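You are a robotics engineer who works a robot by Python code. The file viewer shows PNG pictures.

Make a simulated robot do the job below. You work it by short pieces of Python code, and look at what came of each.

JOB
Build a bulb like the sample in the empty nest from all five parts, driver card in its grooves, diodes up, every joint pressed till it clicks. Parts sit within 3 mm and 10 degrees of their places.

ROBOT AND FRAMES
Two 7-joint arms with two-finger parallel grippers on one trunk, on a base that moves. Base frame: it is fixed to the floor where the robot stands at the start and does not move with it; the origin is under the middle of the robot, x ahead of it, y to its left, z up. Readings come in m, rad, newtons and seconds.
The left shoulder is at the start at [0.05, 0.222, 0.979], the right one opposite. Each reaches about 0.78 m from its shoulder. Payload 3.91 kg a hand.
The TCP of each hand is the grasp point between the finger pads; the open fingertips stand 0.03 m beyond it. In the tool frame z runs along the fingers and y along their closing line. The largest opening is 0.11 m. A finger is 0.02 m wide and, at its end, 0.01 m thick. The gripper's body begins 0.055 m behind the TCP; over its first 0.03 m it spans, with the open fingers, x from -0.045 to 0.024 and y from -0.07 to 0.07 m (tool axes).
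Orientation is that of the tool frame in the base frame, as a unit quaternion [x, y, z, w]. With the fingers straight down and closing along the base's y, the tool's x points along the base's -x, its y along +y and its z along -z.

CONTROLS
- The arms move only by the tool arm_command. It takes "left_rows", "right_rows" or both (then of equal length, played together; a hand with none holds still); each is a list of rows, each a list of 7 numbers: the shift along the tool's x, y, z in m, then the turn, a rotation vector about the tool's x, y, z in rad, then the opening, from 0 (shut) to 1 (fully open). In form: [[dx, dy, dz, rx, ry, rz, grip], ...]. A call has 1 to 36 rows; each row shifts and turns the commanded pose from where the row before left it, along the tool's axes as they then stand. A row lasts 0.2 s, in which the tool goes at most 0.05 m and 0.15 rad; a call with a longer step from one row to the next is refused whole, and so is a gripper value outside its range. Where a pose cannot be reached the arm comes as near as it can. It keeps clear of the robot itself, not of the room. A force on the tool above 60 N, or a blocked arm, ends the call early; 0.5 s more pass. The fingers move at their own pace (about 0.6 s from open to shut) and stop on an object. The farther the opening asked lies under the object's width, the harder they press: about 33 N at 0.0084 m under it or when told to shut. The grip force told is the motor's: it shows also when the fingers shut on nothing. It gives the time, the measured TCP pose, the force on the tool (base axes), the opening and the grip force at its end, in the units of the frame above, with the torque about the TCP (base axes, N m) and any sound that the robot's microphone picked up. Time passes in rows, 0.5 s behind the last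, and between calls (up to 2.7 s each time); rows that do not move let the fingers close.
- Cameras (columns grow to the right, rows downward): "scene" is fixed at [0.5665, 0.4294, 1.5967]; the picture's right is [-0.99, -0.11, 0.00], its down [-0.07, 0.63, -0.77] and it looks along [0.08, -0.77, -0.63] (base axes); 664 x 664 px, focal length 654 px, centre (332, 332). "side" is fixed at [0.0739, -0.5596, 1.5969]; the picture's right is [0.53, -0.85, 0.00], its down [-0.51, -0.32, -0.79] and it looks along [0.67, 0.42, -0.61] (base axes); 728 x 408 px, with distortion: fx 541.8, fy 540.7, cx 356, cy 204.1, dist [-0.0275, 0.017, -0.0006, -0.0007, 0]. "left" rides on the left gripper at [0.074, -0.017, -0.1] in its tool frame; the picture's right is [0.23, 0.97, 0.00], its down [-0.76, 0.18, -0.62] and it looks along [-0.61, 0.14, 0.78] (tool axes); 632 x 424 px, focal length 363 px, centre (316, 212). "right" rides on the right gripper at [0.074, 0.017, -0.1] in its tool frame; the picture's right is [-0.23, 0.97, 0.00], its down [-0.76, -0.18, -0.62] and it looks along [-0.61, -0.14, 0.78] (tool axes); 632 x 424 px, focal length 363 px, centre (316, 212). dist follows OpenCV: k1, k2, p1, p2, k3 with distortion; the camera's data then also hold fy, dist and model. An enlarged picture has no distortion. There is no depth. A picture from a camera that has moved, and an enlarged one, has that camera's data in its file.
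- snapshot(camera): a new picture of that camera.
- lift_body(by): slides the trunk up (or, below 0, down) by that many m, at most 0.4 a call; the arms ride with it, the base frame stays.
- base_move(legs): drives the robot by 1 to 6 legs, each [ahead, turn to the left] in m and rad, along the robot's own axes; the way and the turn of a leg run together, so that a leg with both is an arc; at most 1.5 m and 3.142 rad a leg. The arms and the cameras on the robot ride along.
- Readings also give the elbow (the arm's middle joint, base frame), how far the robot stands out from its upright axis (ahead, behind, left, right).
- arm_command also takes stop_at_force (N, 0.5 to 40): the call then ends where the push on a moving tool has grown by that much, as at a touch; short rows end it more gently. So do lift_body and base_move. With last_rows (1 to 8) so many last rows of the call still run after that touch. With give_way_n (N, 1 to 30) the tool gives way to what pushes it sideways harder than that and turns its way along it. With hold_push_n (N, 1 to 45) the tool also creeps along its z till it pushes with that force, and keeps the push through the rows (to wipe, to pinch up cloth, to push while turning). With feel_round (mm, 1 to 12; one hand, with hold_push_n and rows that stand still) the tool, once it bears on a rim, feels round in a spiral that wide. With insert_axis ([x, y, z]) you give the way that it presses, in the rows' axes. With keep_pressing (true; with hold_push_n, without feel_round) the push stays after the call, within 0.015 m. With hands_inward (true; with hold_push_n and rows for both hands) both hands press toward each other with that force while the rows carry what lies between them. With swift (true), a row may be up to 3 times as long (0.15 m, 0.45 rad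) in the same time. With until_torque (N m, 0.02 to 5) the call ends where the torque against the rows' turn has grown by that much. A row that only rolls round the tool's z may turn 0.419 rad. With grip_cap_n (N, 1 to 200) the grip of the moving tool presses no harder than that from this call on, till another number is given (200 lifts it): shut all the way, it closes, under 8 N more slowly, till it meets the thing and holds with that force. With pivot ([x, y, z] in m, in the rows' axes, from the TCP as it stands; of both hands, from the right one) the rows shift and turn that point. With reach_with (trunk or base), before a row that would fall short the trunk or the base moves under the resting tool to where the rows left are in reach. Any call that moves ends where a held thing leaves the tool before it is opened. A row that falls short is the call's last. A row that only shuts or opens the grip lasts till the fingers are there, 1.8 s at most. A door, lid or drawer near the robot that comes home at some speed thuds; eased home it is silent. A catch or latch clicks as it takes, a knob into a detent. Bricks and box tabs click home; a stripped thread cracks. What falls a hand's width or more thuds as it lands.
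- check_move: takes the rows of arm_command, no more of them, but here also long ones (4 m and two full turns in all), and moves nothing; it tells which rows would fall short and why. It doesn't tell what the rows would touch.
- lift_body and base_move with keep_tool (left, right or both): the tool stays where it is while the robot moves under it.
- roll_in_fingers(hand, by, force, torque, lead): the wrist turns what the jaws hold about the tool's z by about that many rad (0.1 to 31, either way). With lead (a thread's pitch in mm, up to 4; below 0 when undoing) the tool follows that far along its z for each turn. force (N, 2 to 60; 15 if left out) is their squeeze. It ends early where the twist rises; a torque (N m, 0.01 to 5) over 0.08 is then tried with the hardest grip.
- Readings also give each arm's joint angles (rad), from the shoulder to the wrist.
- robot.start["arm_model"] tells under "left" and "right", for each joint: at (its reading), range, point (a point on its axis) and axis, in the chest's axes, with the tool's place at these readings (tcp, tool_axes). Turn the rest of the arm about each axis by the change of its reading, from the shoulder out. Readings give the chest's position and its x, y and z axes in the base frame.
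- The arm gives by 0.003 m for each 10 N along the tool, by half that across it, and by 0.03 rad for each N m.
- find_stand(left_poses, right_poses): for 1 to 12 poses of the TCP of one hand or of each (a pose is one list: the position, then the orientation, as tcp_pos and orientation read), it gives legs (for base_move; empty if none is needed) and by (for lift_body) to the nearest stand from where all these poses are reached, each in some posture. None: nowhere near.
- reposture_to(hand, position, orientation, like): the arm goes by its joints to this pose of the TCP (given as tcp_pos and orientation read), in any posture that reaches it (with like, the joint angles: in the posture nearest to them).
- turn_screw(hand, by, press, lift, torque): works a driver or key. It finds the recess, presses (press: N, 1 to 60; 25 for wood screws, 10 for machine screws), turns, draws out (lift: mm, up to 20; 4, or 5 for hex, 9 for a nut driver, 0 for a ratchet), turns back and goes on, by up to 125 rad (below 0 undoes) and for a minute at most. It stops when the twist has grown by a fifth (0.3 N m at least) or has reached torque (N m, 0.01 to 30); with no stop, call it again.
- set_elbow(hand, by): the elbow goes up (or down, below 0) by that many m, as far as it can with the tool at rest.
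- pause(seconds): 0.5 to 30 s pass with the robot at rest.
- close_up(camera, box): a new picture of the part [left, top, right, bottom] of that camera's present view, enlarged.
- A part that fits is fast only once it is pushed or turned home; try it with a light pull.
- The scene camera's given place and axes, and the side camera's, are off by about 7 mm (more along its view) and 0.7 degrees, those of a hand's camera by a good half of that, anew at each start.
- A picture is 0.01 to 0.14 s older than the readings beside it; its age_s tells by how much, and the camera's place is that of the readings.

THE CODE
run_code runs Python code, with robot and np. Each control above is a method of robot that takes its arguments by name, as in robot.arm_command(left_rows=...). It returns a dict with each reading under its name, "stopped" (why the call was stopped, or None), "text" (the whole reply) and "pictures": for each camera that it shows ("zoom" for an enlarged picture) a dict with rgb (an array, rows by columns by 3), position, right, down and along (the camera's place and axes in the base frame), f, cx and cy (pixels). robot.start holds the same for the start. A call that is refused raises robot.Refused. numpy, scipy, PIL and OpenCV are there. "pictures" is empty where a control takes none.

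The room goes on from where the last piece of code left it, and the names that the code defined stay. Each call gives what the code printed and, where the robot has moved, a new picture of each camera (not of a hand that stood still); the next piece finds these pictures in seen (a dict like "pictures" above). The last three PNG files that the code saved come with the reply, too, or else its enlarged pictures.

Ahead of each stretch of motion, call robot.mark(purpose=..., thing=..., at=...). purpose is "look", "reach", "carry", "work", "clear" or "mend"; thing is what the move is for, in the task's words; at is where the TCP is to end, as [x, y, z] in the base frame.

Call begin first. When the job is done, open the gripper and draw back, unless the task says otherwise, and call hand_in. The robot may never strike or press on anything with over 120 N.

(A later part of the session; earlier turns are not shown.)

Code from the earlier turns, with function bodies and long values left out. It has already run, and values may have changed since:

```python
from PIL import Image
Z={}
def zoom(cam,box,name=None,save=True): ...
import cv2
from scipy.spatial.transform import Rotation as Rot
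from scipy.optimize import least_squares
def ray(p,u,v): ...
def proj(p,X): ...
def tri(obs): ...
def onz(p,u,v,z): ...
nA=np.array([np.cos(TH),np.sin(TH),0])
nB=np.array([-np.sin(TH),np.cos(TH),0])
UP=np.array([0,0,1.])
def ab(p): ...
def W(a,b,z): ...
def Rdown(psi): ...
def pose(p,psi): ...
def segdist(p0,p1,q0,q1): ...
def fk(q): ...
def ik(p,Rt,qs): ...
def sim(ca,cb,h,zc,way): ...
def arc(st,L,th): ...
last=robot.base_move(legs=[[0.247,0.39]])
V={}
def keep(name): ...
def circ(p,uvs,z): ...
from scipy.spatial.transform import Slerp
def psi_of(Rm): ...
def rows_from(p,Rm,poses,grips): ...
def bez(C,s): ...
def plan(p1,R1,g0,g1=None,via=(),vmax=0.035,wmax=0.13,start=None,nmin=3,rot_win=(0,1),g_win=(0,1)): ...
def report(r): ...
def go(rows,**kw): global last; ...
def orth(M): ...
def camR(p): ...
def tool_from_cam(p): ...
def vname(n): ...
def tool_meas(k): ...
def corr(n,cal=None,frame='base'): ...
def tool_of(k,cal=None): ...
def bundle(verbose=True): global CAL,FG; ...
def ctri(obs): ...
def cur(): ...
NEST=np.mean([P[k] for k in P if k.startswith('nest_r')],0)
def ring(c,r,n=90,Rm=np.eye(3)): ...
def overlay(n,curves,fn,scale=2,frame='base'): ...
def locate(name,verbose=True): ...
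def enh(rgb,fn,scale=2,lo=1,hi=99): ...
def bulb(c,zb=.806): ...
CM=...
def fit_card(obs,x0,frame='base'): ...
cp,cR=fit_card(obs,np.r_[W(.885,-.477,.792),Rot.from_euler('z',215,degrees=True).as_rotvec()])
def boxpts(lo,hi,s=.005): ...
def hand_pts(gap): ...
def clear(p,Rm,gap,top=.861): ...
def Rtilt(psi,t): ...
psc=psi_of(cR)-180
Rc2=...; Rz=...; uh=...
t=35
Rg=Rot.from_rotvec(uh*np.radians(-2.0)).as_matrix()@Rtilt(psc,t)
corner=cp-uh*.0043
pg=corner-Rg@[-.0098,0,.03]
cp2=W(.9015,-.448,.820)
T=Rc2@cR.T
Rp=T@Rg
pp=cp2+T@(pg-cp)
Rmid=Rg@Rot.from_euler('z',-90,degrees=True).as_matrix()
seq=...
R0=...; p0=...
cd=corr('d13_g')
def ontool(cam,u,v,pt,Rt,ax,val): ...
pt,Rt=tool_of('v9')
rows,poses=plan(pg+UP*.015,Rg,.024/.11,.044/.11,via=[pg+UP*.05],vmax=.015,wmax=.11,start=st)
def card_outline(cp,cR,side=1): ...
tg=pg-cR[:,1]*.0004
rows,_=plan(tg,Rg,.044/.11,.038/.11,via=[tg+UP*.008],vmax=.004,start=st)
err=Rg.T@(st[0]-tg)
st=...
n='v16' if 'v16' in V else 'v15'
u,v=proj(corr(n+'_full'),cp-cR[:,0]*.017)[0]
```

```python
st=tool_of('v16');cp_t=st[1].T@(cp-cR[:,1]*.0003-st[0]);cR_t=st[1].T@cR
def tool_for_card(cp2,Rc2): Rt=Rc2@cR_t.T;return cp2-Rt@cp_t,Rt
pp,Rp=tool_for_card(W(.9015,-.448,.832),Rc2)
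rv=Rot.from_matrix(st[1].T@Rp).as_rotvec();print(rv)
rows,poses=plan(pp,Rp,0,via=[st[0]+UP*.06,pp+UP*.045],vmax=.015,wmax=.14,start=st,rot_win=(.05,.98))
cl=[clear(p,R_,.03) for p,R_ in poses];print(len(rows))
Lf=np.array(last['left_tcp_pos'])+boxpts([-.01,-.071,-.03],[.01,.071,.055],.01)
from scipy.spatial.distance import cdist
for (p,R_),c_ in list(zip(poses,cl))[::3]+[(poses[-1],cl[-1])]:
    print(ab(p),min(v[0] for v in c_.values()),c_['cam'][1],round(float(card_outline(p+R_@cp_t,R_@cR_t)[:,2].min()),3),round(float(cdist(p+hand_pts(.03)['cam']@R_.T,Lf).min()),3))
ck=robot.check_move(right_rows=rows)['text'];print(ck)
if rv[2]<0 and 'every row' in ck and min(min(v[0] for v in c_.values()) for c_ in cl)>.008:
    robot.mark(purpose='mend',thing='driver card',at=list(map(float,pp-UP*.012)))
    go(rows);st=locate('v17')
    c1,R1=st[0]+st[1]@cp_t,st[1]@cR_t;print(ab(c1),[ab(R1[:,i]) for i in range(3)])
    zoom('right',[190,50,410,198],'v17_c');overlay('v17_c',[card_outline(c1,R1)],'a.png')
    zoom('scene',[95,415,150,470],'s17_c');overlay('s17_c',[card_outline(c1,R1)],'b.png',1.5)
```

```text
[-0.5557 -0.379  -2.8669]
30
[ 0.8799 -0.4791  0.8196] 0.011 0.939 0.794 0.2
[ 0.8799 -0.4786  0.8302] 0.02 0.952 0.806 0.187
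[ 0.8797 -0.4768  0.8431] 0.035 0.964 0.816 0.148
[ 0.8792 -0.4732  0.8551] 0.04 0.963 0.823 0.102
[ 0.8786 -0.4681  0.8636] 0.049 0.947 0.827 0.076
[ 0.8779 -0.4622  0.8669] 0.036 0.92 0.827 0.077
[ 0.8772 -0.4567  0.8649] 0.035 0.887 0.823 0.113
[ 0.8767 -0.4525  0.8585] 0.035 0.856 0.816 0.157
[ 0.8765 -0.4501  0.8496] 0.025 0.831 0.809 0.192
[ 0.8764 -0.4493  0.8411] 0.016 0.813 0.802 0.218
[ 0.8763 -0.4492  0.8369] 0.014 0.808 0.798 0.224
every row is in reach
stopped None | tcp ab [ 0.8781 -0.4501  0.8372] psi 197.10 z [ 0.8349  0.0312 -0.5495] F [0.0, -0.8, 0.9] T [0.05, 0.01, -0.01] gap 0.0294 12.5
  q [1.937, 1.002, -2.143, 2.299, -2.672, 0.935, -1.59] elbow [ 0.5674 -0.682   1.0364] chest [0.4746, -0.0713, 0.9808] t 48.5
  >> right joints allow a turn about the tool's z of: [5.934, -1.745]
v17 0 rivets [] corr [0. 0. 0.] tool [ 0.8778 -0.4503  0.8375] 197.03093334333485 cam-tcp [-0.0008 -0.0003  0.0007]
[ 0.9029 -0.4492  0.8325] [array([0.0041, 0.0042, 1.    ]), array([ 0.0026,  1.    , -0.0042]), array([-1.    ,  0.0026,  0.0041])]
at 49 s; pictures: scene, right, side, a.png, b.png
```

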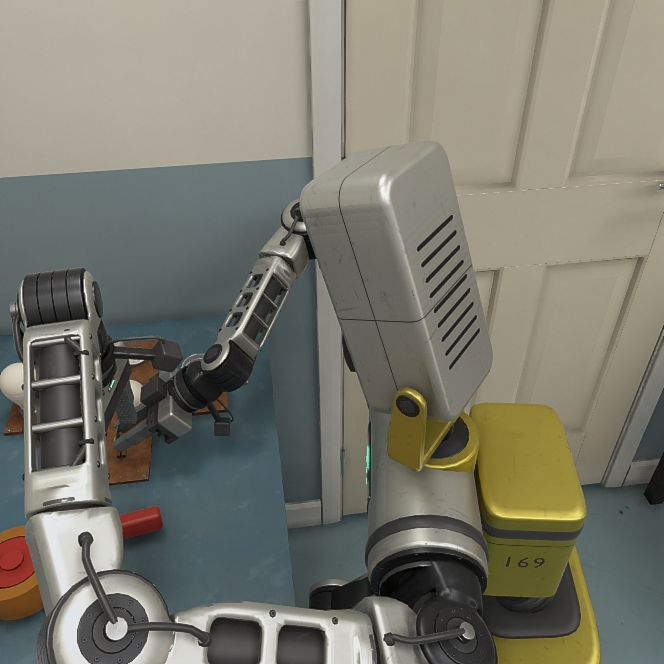

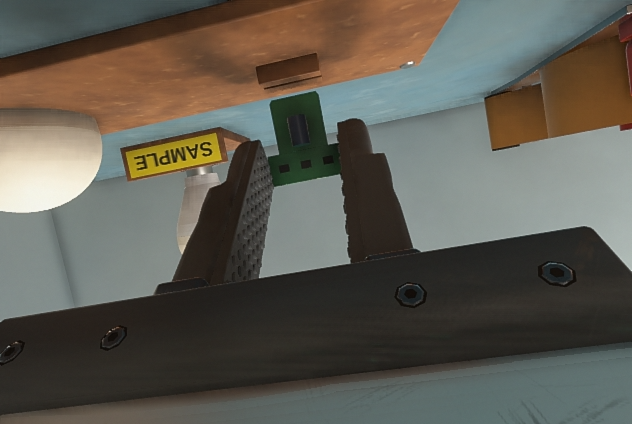

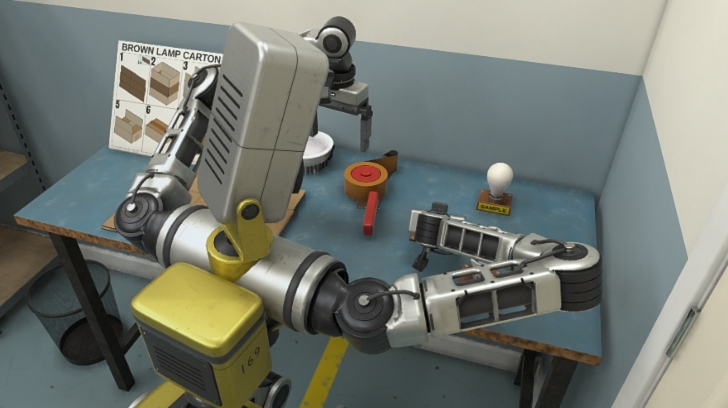

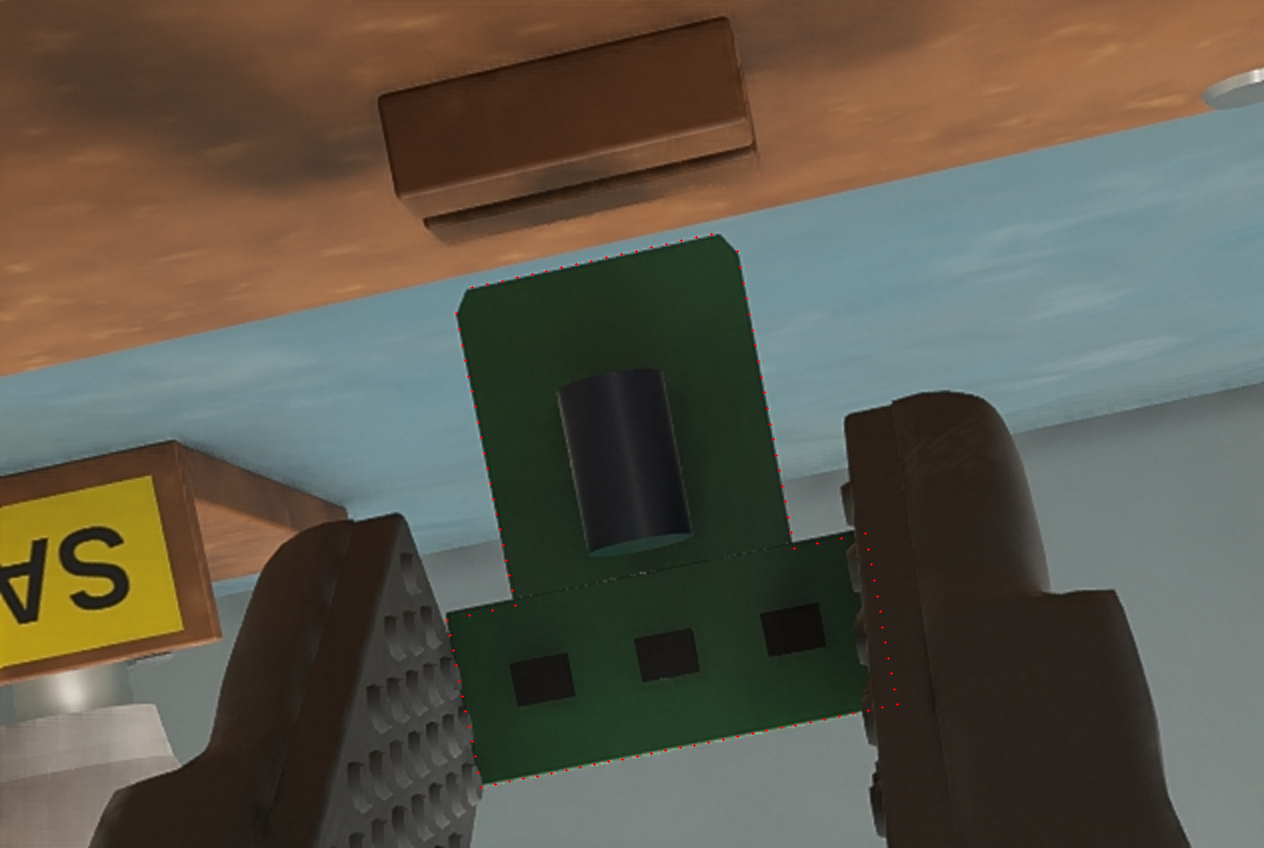

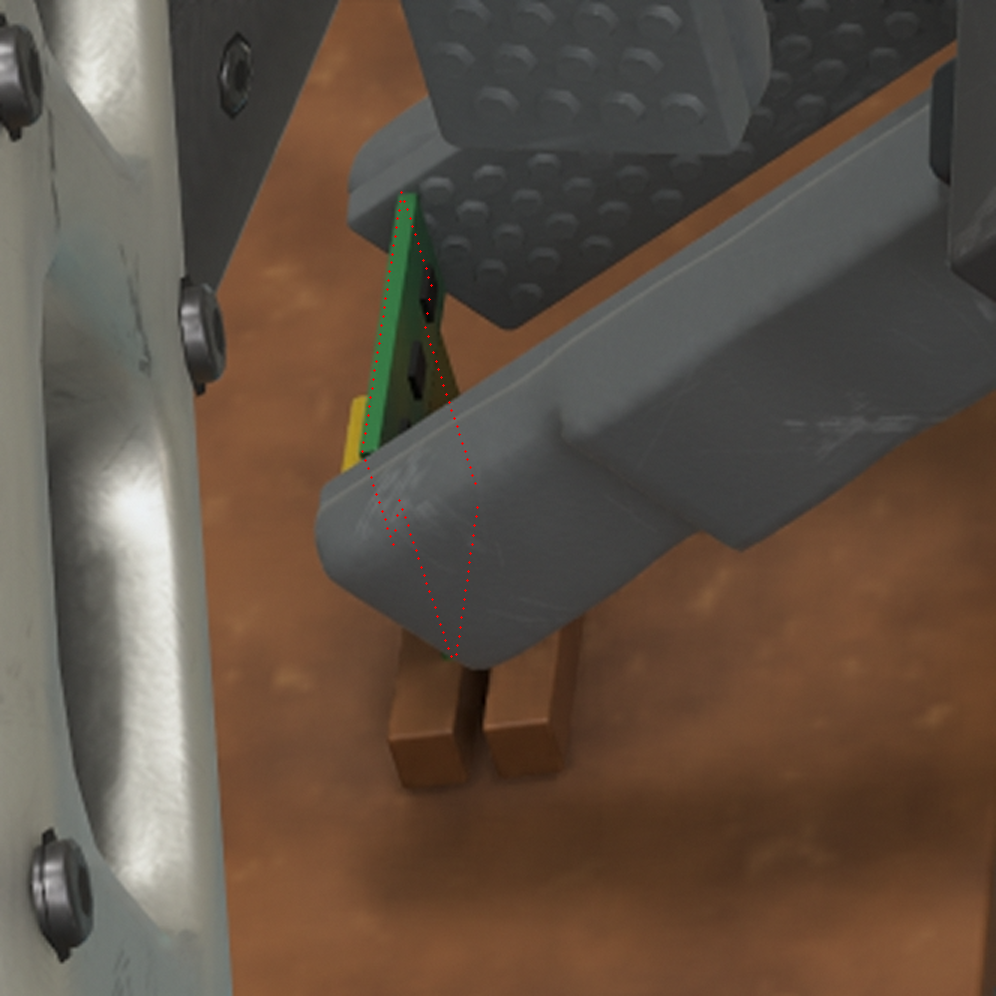

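```python
# holder corners from the top view
c16=corr('v16_c')
for u,v in [(73,190),(57,288),(50,339),(36,434),(449,401),(434,500)]: print(ab(onz(c16,u/2,v/2,.792)))
c17=corr('v17_c')
def ona(cam,u,v,a): o,d=ray(cam,u,v);return o+d*(a-o@nA)/(d@nA)
for u,v in [(378,98),(727,17),(398,196),(749,116)]: print('holder front',ab(ona(c17,u/2,v/2,.8946)))
cs=corr('s17_c')
for u,v in [(408,194),(370,452.5)]: print('card top',ab(onz(cs,u/1.5,v/1.5,.8325)))
for u,v in [(459,733),(486,730),(389,739),(552,723)]: print('slot',ab(onz(cs,u/1.5,v/1.5,.792)))
print('bottom',ab(onz(cs,446/1.5,659/1.5,.7985)))
st=tool_of('v17')
print('far finger corners',proj(cs,st[0]+np.array([[.0097,-.0155,.03],[-.0097,-.0155,.03]])@st[1].T)*1.5)
Image.fromarray(zoom('scene',[108,440,133,465],'s17_b')['rgb']).save('a.png')
a=zoom('left',[10,50,130,131],'l17');Image.fromarray(a['rgb']).resize((1264,848),Image.BICUBIC).save('b.png')
```

```text
[ 0.9085 -0.4365  0.792 ]
[ 0.903  -0.4364  0.792 ]
[ 0.9001 -0.4364  0.792 ]
[ 0.8948 -0.4364  0.792 ]
[ 0.9003 -0.4599  0.792 ]
[ 0.8948 -0.46    0.792 ]
holder front [ 0.8946 -0.4603  0.7872]
holder front [ 0.8946 -0.4369  0.7871]
holder front [ 0.8946 -0.4603  0.7936]
holder front [ 0.8946 -0.4367  0.7935]
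card top [ 0.9015 -0.4639  0.8325]
card top [ 0.9014 -0.4339  0.8325]
slot [ 0.9027 -0.4375  0.792 ]
slot [ 0.9004 -0.4375  0.792 ]
slot [ 0.9087 -0.4377  0.792 ]
slot [ 0.8947 -0.4375  0.792 ]
bottom [ 0.9028 -0.4404  0.7985]
far finger corners [[495.0468 331.1757]
 [331.3017 223.1573]]
at 49 s; pictures: a.png, b.png
```

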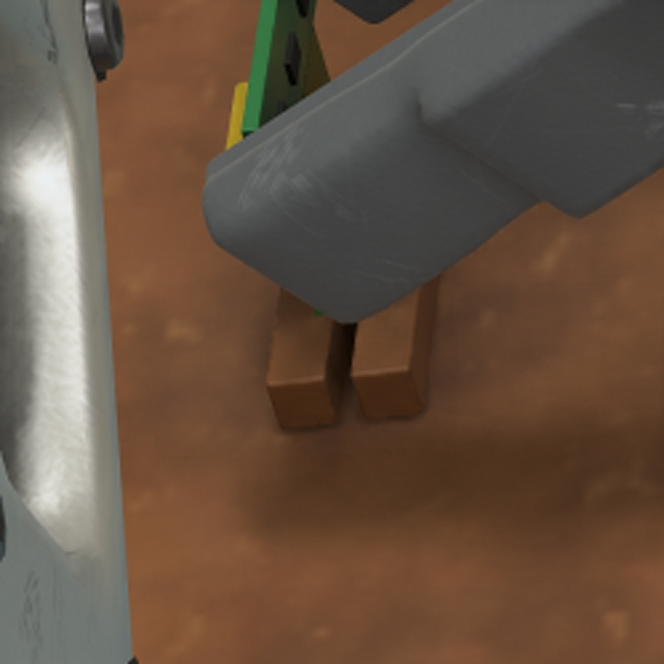

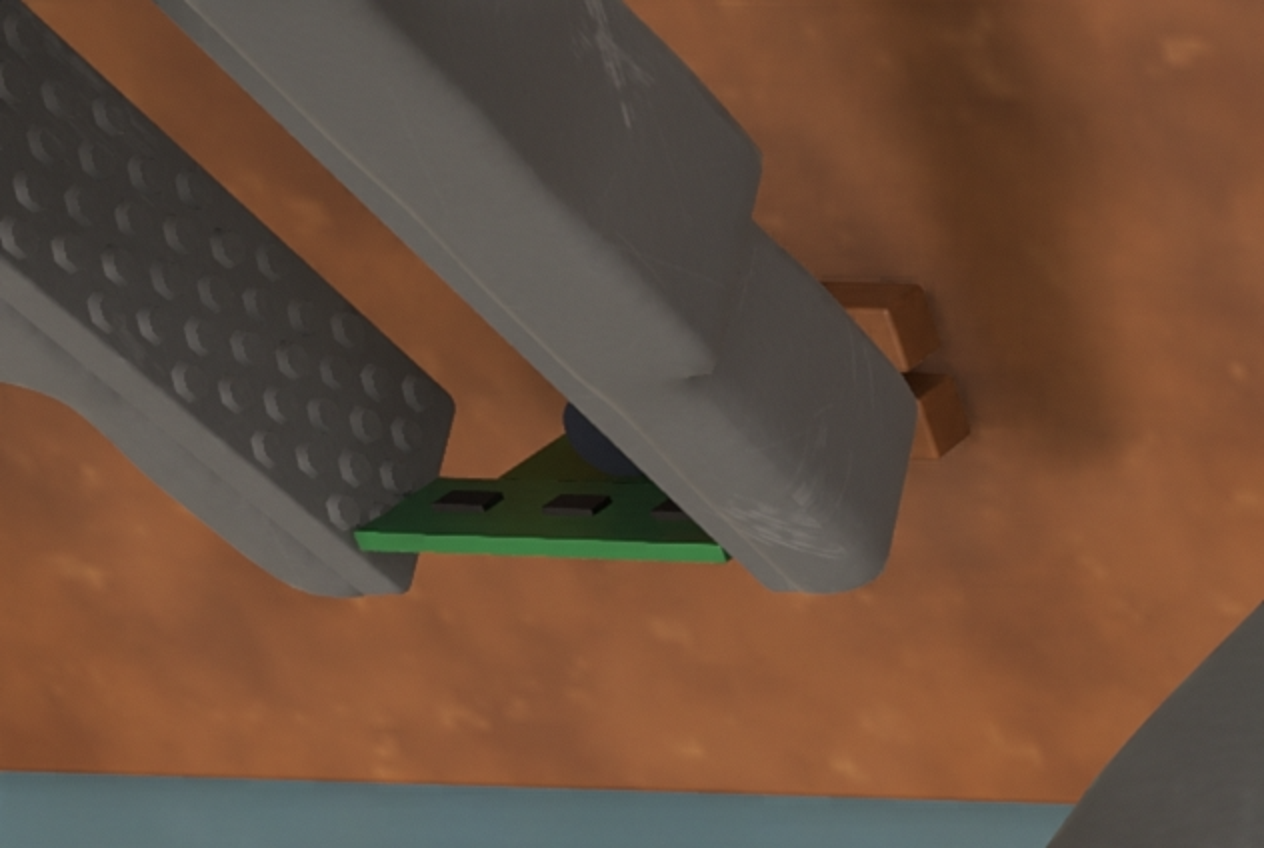

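```python
BOX={'l':('left',[10,50,130,131]),'s':('scene',[95,415,150,470]),'r':('right',[190,50,410,198])}
REF={'l':Z['l17'],'s':Z['s17_c'],'r':Z['v17_c']}
def match(A,B,uv,h):
    u,v=map(int,uv);f=lambda im:cv2.GaussianBlur(im,(3,3),0).astype(np.float32)
    T_=f(A)[max(0,v-h):v+h,u-h:u+h];M=cv2.matchTemplate(f(B),T_,cv2.TM_CCOEFF_NORMED);_,m,_,l=cv2.minMaxLoc(M)
    return np.array(l)-[u-h,max(0,v-h)],m
def card_shift():
    N={k:zoom(*BOX[k]) for k in BOX}
    X=W(.9017,-.449,.8316);Hh=W(.8946,-.4485,.79)
    dl,m1=match(REF['l']['rgb'],N['l']['rgb'],(250,245),45);ds,m2=match(REF['s']['rgb'],N['s']['rgb'],(275,300),40);dr,m3=match(REF['r']['rgb'],N['r']['rgb'],(205,68),32)
    f=lambda d:np.r_[(proj(REF['l'],X+d)-proj(REF['l'],X))[0]-dl,(proj(cs,X+d)-proj(cs,X))[0]-ds,(proj(c17,Hh-nB*.011-d)-proj(c17,Hh-nB*.011))[0]-dr]
    s=least_squares(f,np.zeros(3),x_scale=.001);print('shift',ab(s.x),s.fun.round(1),round(m1,2),round(m2,2),round(m3,2))
    for k,fn in zip('lsr','abc'): Image.fromarray(N[k]['rgb']).save(fn+'.png')
    return s.x
st=tool_of('v17')
rows,_=plan(st[0]+W(-.0003,.0003,-.004),st[1],0,nmin=2,start=st)
go(rows,stop_at_force=2.5);d=card_shift()
```

```text
stopped None | tcp ab [ 0.8768 -0.4477  0.833 ] psi 196.92 z [ 0.835   0.0302 -0.5494] F [0.9, 0.5, -1.1] T [0.01, -0.02, 0.02] gap 0.0294 12.7
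  q [1.923, 0.995, -2.142, 2.297, -2.688, 0.941, -1.578] elbow [ 0.568  -0.6842  1.0331] chest [0.4746, -0.0712, 0.9808] t 49.4
  >> right joints allow a turn about the tool's z of: [5.934, -1.745]
shift [-0.      0.0017 -0.0035] [-0.3  0.6  0.3 -0.1 -0.3  0.3] 0.99 1.0 0.98
at 49 s; pictures: scene, right, side, a.png, b.png, c.png
```

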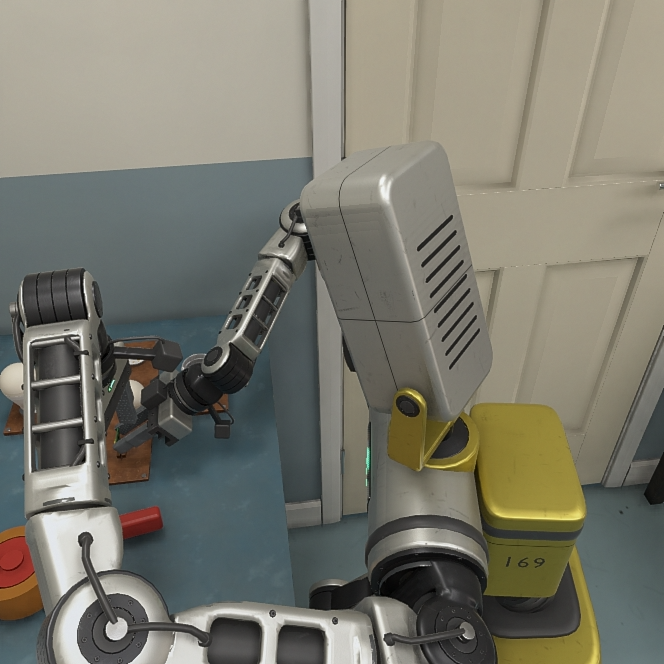

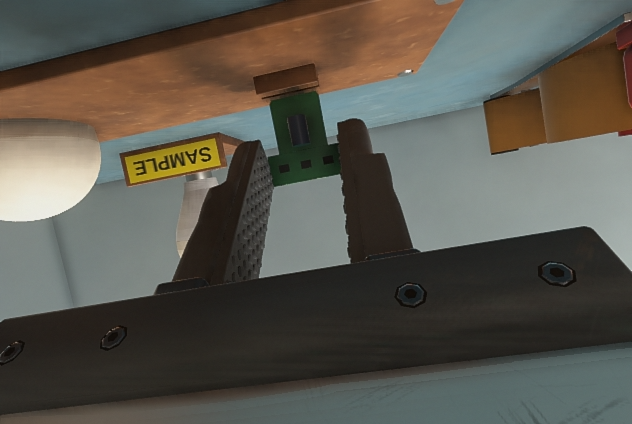

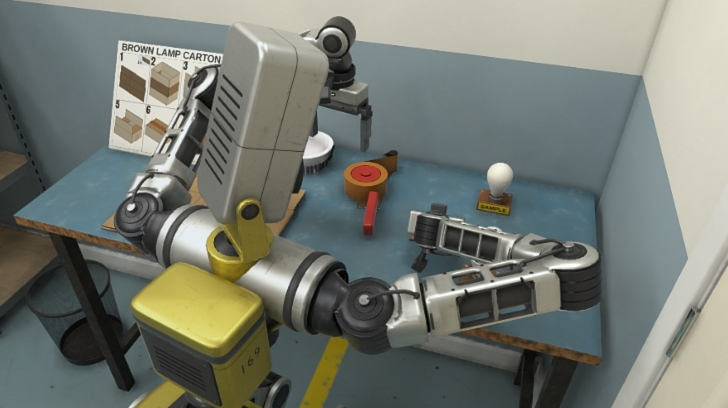

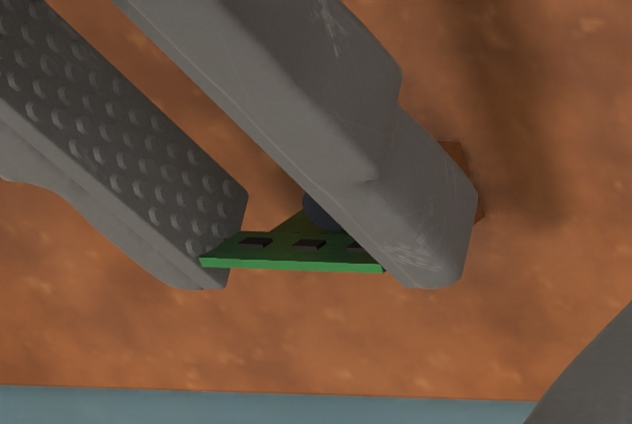

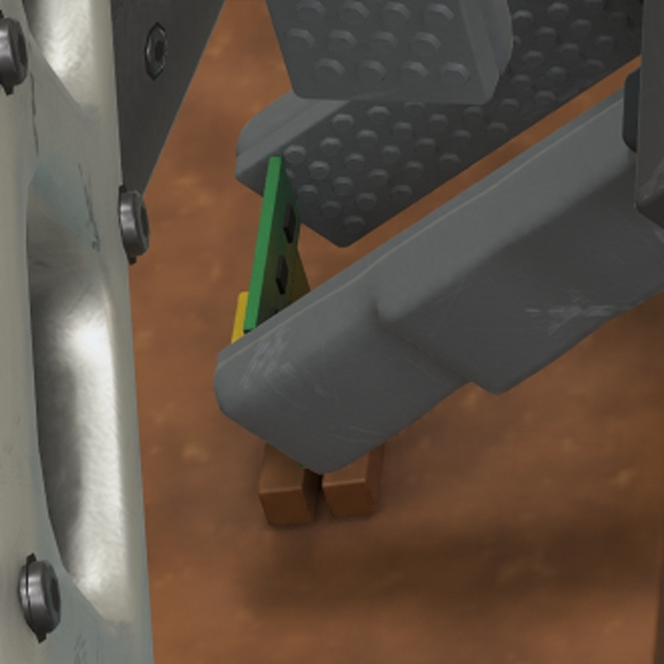

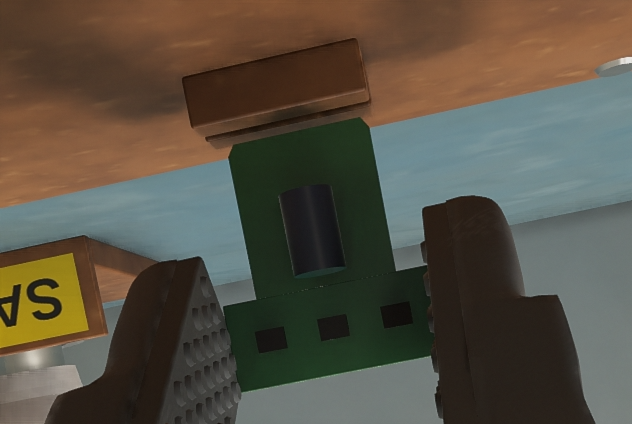

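```python
def steps(ds,g):
    Rm=Rot.from_quat(last['right_orientation']).as_matrix()
    return [[*map(float,Rm.T@W(*d)),0,0,0,g] for d in ds]
go(steps([(-.0005,0,-.0008)]+[(0,0,-.0014)]*6,0),stop_at_force=2.5);d=card_shift()
```

```text
stopped None | tcp ab [ 0.8758 -0.4479  0.8252] psi 197.12 z [ 0.8354  0.0358 -0.5484] F [-0.1, -0.4, 0.0] T [0.02, -0.03, -0.02] gap 0.0294 12.3
  q [1.894, 0.991, -2.145, 2.293, -2.726, 0.942, -1.559] elbow [ 0.5712 -0.6822  1.0275] chest [0.4746, -0.0712, 0.9808] t 51.1
  >> right joints allow a turn about the tool's z of: [5.934, -1.745]
shift [-0.0004  0.0021 -0.0121] [-2.   0.7 -0.  -0.2 -1.4  1.3] 0.88 0.99 0.92
at 51 s; pictures: scene, right, side, a.png, b.png, c.png
```

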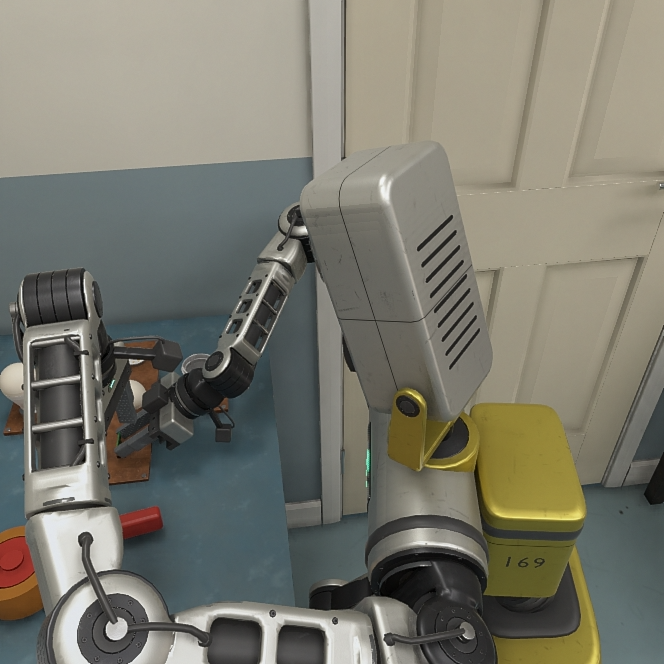

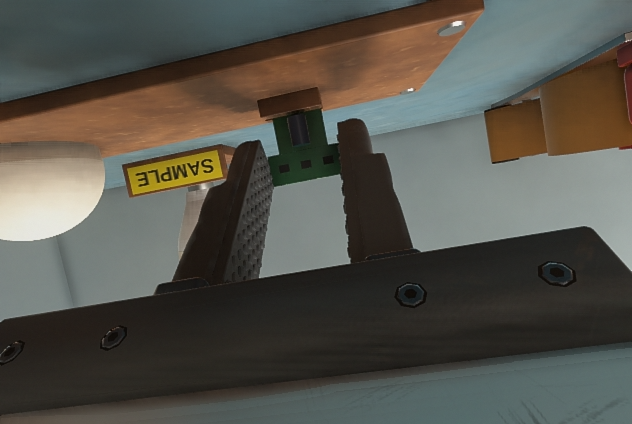

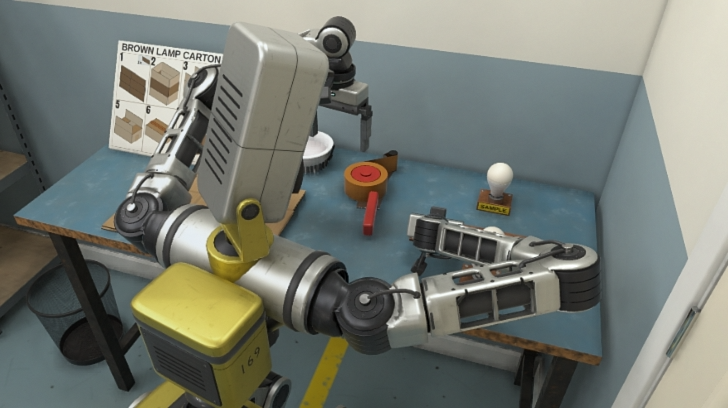

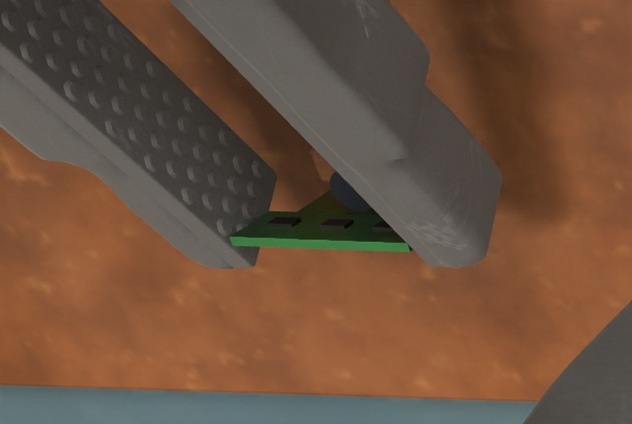

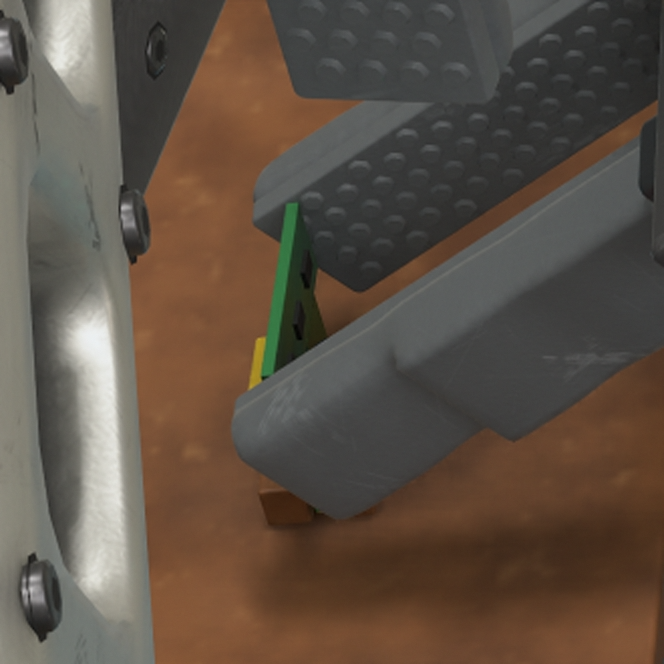

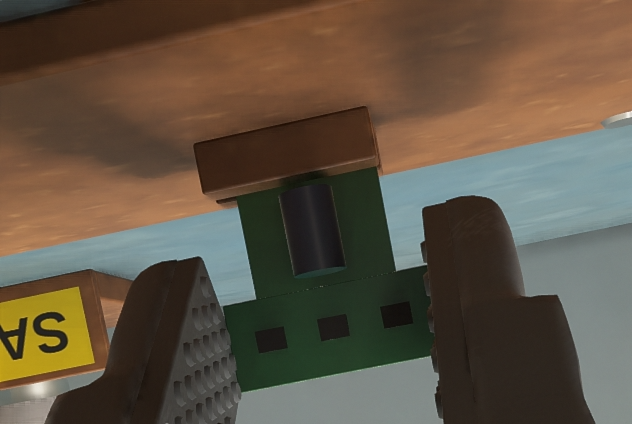

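```python
go([[0,0,0,0,0,0,.046/.11]])
st=cur();p=st[0]
tgt=W(.9015,-.447,.866)
rows,poses=plan(tgt,Rdown(104.4),.046/.11,.018/.11,via=[p+UP*.055,p+UP*.055+nA*.005,tgt+UP*.008],vmax=.015,wmax=.14,start=st,rot_win=(.2,1),g_win=(.5,1))
cardpts=W(.9015,-.447,.803)+boxpts([-.003,-.015,-.017],[.003,.015,.017],.002)@np.stack([nA,nB,UP])
print(len(rows),[round(float(cdist(q+hand_pts(r_[6]*.11)['fing']@R_.T,cardpts).min()),3) for (q,R_),r_ in zip(poses,rows)])
mc=min(min(v[0] for v in clear(q,R_,.046).values()) for q,R_ in poses);print(mc)
robot.mark(purpose='mend',thing='driver card',at=list(map(float,W(.9015,-.447,.84))))
if min(float(cdist(q+hand_pts(r_[6]*.11)['fing']@R_.T,cardpts).min()) for (q,R_),r_ in zip(poses,rows))>.005 and mc>.008:
    go(rows);st=locate('v18')
    Image.fromarray(zoom('right',[220,55,400,176],'v18_c')['rgb']).resize((1264,848),Image.BICUBIC).save('a.png')
    Image.fromarray(zoom('scene',[95,415,150,470],'s18_c')['rgb']).save('b.png')
```

```text
stopped None | tcp ab [ 0.8759 -0.4486  0.8242] psi 197.03 z [ 0.8355  0.0331 -0.5485] F [-0.3, 0.4, -0.5] T [-0.02, 0.0, -0.02] gap 0.0465 0.0
  q [1.89, 0.995, -2.145, 2.292, -2.731, 0.939, -1.56] elbow [ 0.568  -0.6826  1.0256] chest [0.4746, -0.0712, 0.9808] t 51.6
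  >> right_mean force: [-0.09, 0.22, 0.08]
  >> right joints allow a turn about the tool's z of: [5.934, -1.745]
22 [0.007, 0.007, 0.007, 0.008, 0.011, 0.015, 0.019, 0.021, 0.023, 0.024, 0.024, 0.024, 0.024, 0.023, 0.022, 0.022, 0.02, 0.02, 0.019, 0.018, 0.017, 0.017]
0.012
stopped None | tcp ab [ 0.9026 -0.4468  0.8661] psi 104.38 z [-0.004   0.0019 -1.    ] F [0.7, -0.2, -0.2] T [-0.01, -0.02, 0.02] gap 0.019 0.1
  q [1.901, 0.583, -1.817, 1.461, -1.288, 1.545, -0.922] elbow [ 0.6655 -0.6051  1.0604] chest [0.4737, -0.0696, 0.9797] t 56.5
  >> right joints allow a turn about the tool's z of: [4.189, -2.094]
v18 2 rivets [ 0.6  0.5 -0.3 -0.1] corr [-0.     -0.0005  0.0003] tool [ 0.9028 -0.4472  0.8667] 104.40090326082266 cam-tcp [0.0003 0.0002 0.0006]
at 56 s; pictures: scene, right, side, a.png, b.png
```

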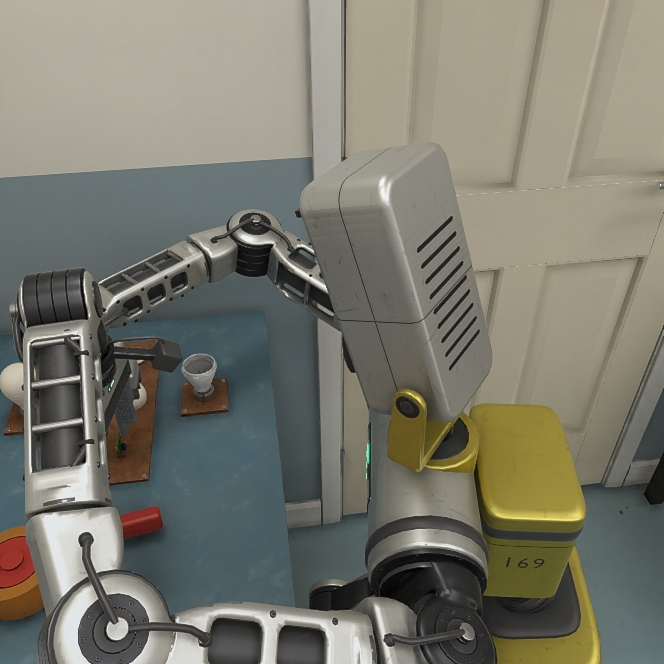

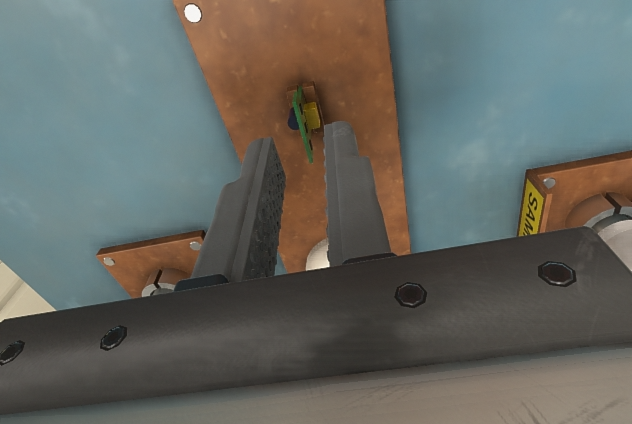

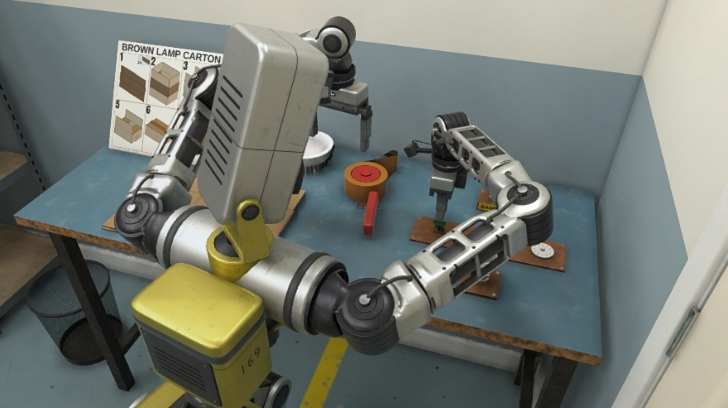

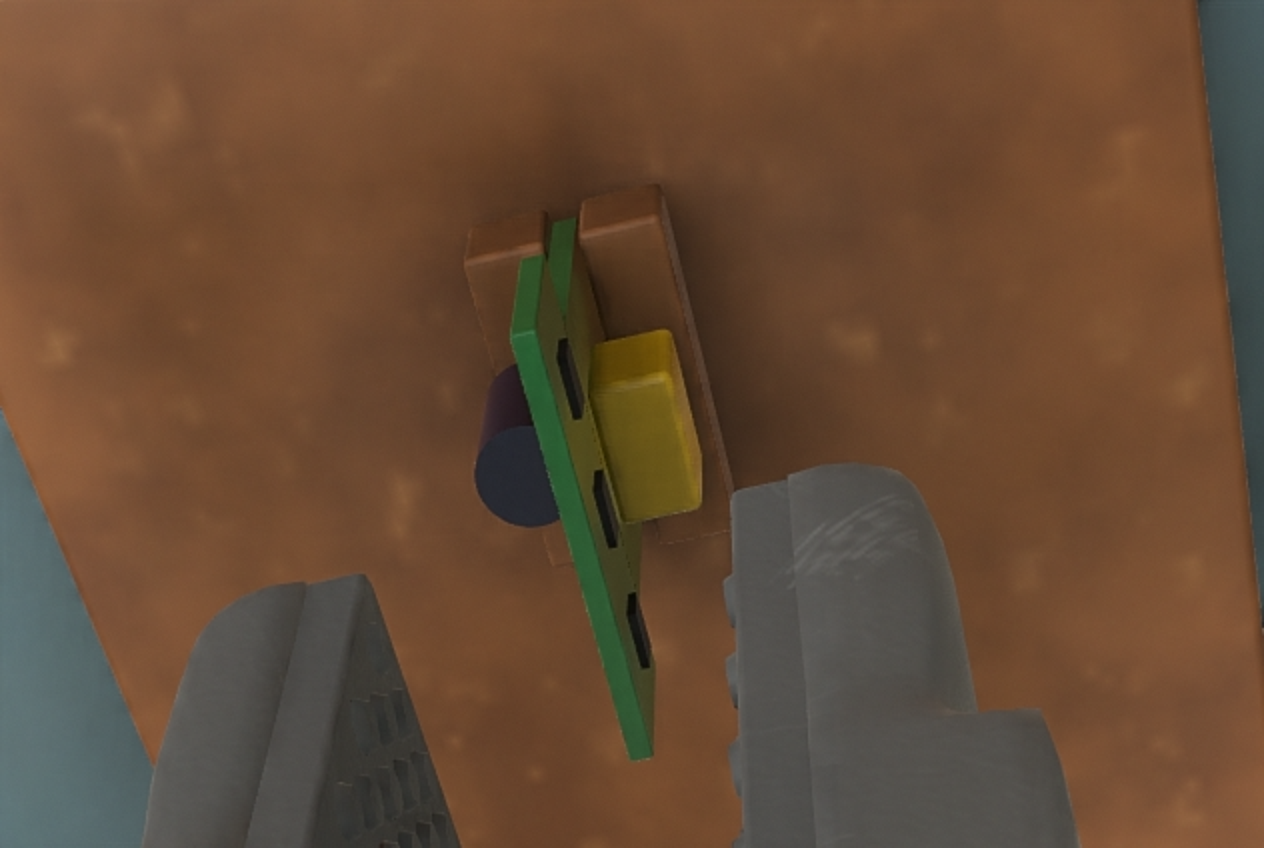

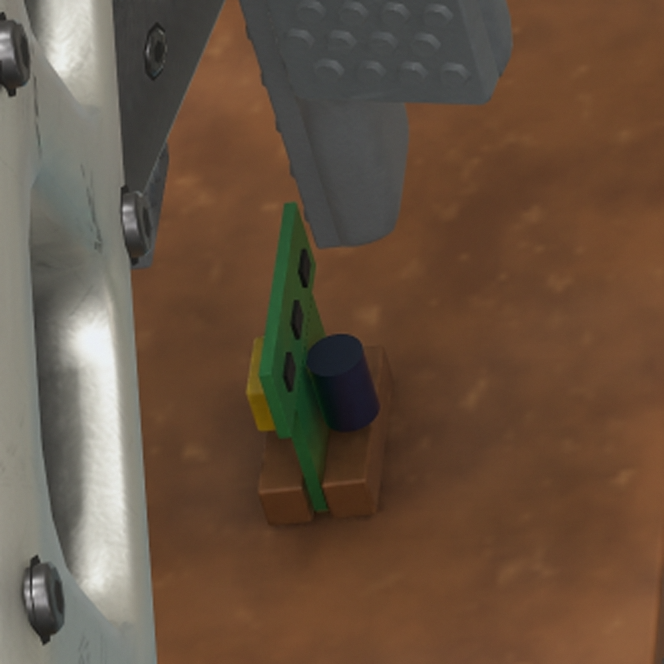

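```python
c18=corr('v18_c');A=onz(c18,523/2,335/2,.820);B=onz(c18,641/2,759/2,.820);print(ab(A),ab(B),np.linalg.norm(A-B))
print(ab(ctri([('v18_c',523/2,335/2),('s18_c',265,376)])[0]),ab(ctri([('v18_c',641/2,759/2),('s18_c',290,203)])[0]))
CT=(A+B)/2;psi_c=np.degrees(np.arctan2(*(A-B)[1::-1]));print(psi_c)
tgt=CT.copy();tgt[2]=.8402
robot.mark(purpose='reach',thing='driver card',at=list(map(float,tgt)))
rows,_=plan(tgt,Rdown(psi_c),.019/.11,.013/.11,via=[tgt+UP*.017],vmax=.008,start=tool_of('v18'))
go(rows,grip_cap_n=200);st=locate('v19');e=st[1].T@(CT-st[0]);print('card top in tool',e)
Image.fromarray(zoom('right',[220,85,400,206],'v19_c')['rgb']).resize((1264,848),Image.BICUBIC).save('a.png')
```

```text
[ 0.9017 -0.4327  0.82  ] [ 0.9016 -0.4624  0.82  ] 0.02972388606424131
[ 0.9017 -0.4328  0.8195] [ 0.9016 -0.4624  0.8199]
104.20083713697792
stopped None | tcp ab [ 0.9004 -0.4453  0.8386] psi 104.06 z [ 0.0004  0.0028 -1.    ] F [0.2, -0.4, 0.3] T [-0.02, 0.0, 0.03] gap 0.0118 0.1
  q [1.873, 0.59, -1.862, 1.494, -1.312, 1.471, -0.901] elbow [ 0.6625 -0.6077  1.051 ] chest [0.4731, -0.0716, 0.9794] t 58.0
  >> right joints allow a turn about the tool's z of: [4.014, -2.094]
v19 2 rivets [ 0.2  0.5  0.1 -0.1] corr [ 0.0009 -0.0007  0.0003] tool [ 0.9016 -0.4467  0.8391] 104.13321689041555 cam-tcp [ 0.0005 -0.0014  0.0002]
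card top in tool [-0.0008  0.      0.0191]
at 58 s; pictures: scene, right, side, a.png
```

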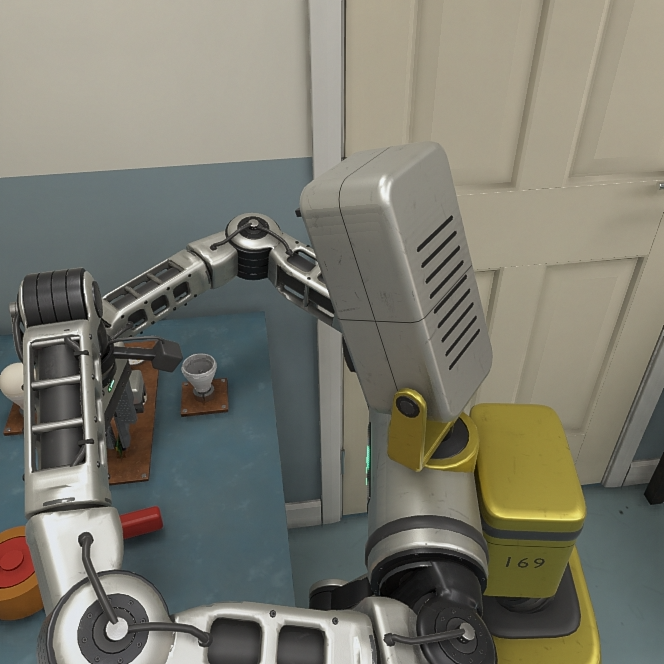

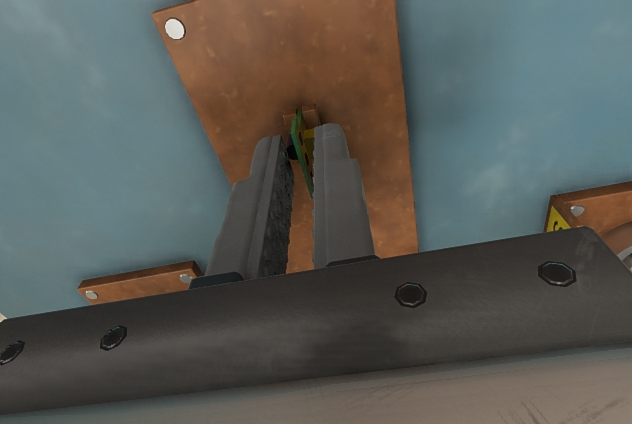

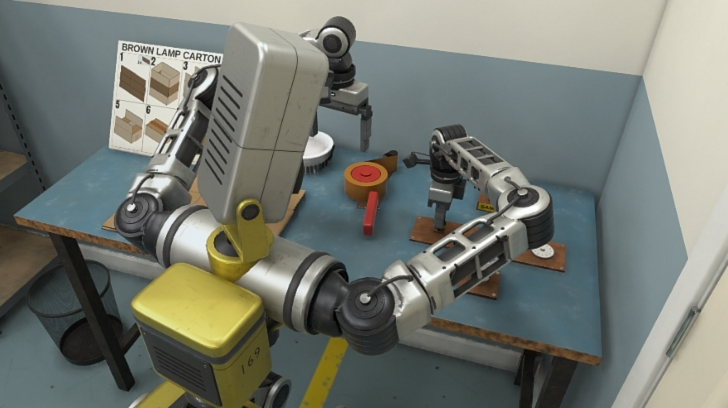

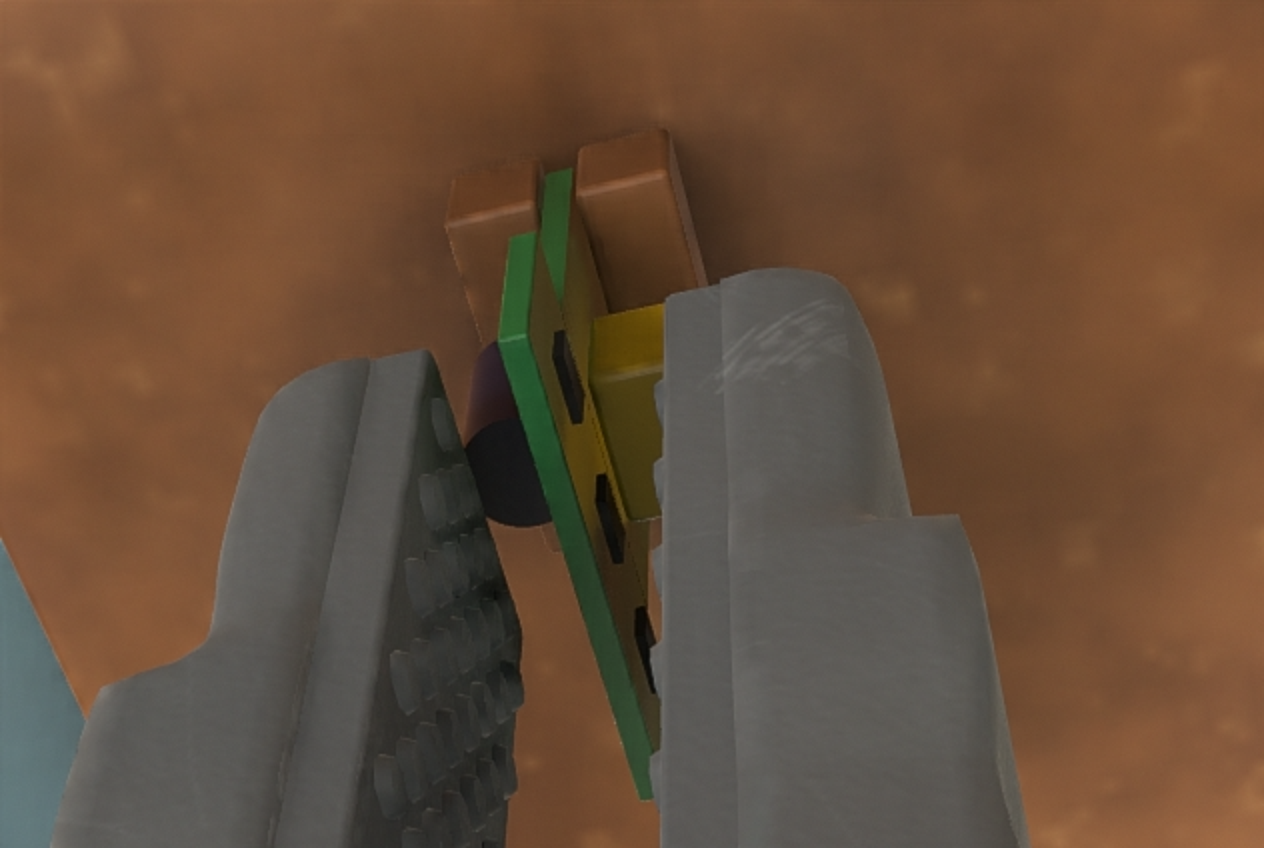

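```python
go([[0,0,0,0,0,0,0]]);st=locate('v20');p=st[0]
tgt=NEST.copy();tgt[2]=.908
rows,poses=plan(tgt,Rdown(104.4),0,via=[p+UP*.04,p+UP*.14,tgt+UP*.09,tgt+UP*.035],vmax=.025,start=st)
for q,_ in poses: print(round(np.linalg.norm((q-NEST)[:2]),3),round(q[2]-.053,3),end=' | ')
ok=all(np.linalg.norm((q-NEST)[:2])<.006 or np.linalg.norm((q-NEST)[:2])>.06 or q[2]-.053>.872 for q,_ in poses)
if ok:
    robot.mark(purpose='carry',thing='driver card',at=[float(tgt[0]),float(tgt[1]),.87])
    go(rows);st=locate('v21')
    enh(zoom('right',[220,70,400,191],'v21_c')['rgb'],'a.png')
    enh(zoom('scene',[172,330,227,385],'s21_c')['rgb'],'b.png',1.5)
```

```text
stopped None | tcp ab [ 0.9012 -0.4456  0.8396] psi 104.06 z [ 0.0004  0.0028 -1.    ] F [0.1, 0.9, -0.7] T [-0.02, 0.05, -0.03] gap 0.0004 33.1
  q [1.873, 0.59, -1.861, 1.494, -1.312, 1.473, -0.901] elbow [ 0.6625 -0.6077  1.051 ] chest [0.4731, -0.0716, 0.9794] t 58.6
  >> right_mean force: [-0.03, 0.24, -0.03]
  >> right joints allow a turn about the tool's z of: [4.014, -2.094]
v20 3 rivets [-0.6  1.   0.7 -0.2  0.1 -0.1] corr [ 0.0004 -0.0006  0.0002] tool [ 0.9017 -0.4467  0.8394] 104.14174281862695 cam-tcp [ 0.0002 -0.0009 -0.0009]
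0.172 0.791 | 0.171 0.799 | 0.17 0.811 | 0.167 0.825 | 0.161 0.841 | 0.151 0.859 | 0.137 0.875 | 0.118 0.89 | 0.097 0.9 | 0.075 0.907 | 0.053 0.909 | 0.035 0.906 | 0.02 0.9 | 0.01 0.892 | 0.004 0.882 | 0.001 0.873 | 0.0 0.865 | 0.0 0.859 | 0.0 0.855 | stopped None | tcp ab [ 0.7717 -0.5596  0.9069] psi 104.54 z [ 0.0016  0.0012 -1.    ] F [0.3, -0.5, 0.6] T [0.01, -0.01, -0.05] gap 0.0004 33.0
  q [2.086, 1.141, -1.798, 1.904, -1.292, 1.73, -1.004] elbow [ 0.5222 -0.6947  1.0432] chest [0.4731, -0.0716, 0.9794] t 62.7
  >> right joints allow a turn about the tool's z of: [4.014, -1.92]
v21 1 rivets [-0.2 -0.1] corr [-0.0004  0.0005  0.    ] tool [ 0.7703 -0.5595  0.9072] 104.6591829150627 cam-tcp [-0.002  -0.0008  0.0005]
at 63 s; pictures: scene, right, side, a.png, b.png
```

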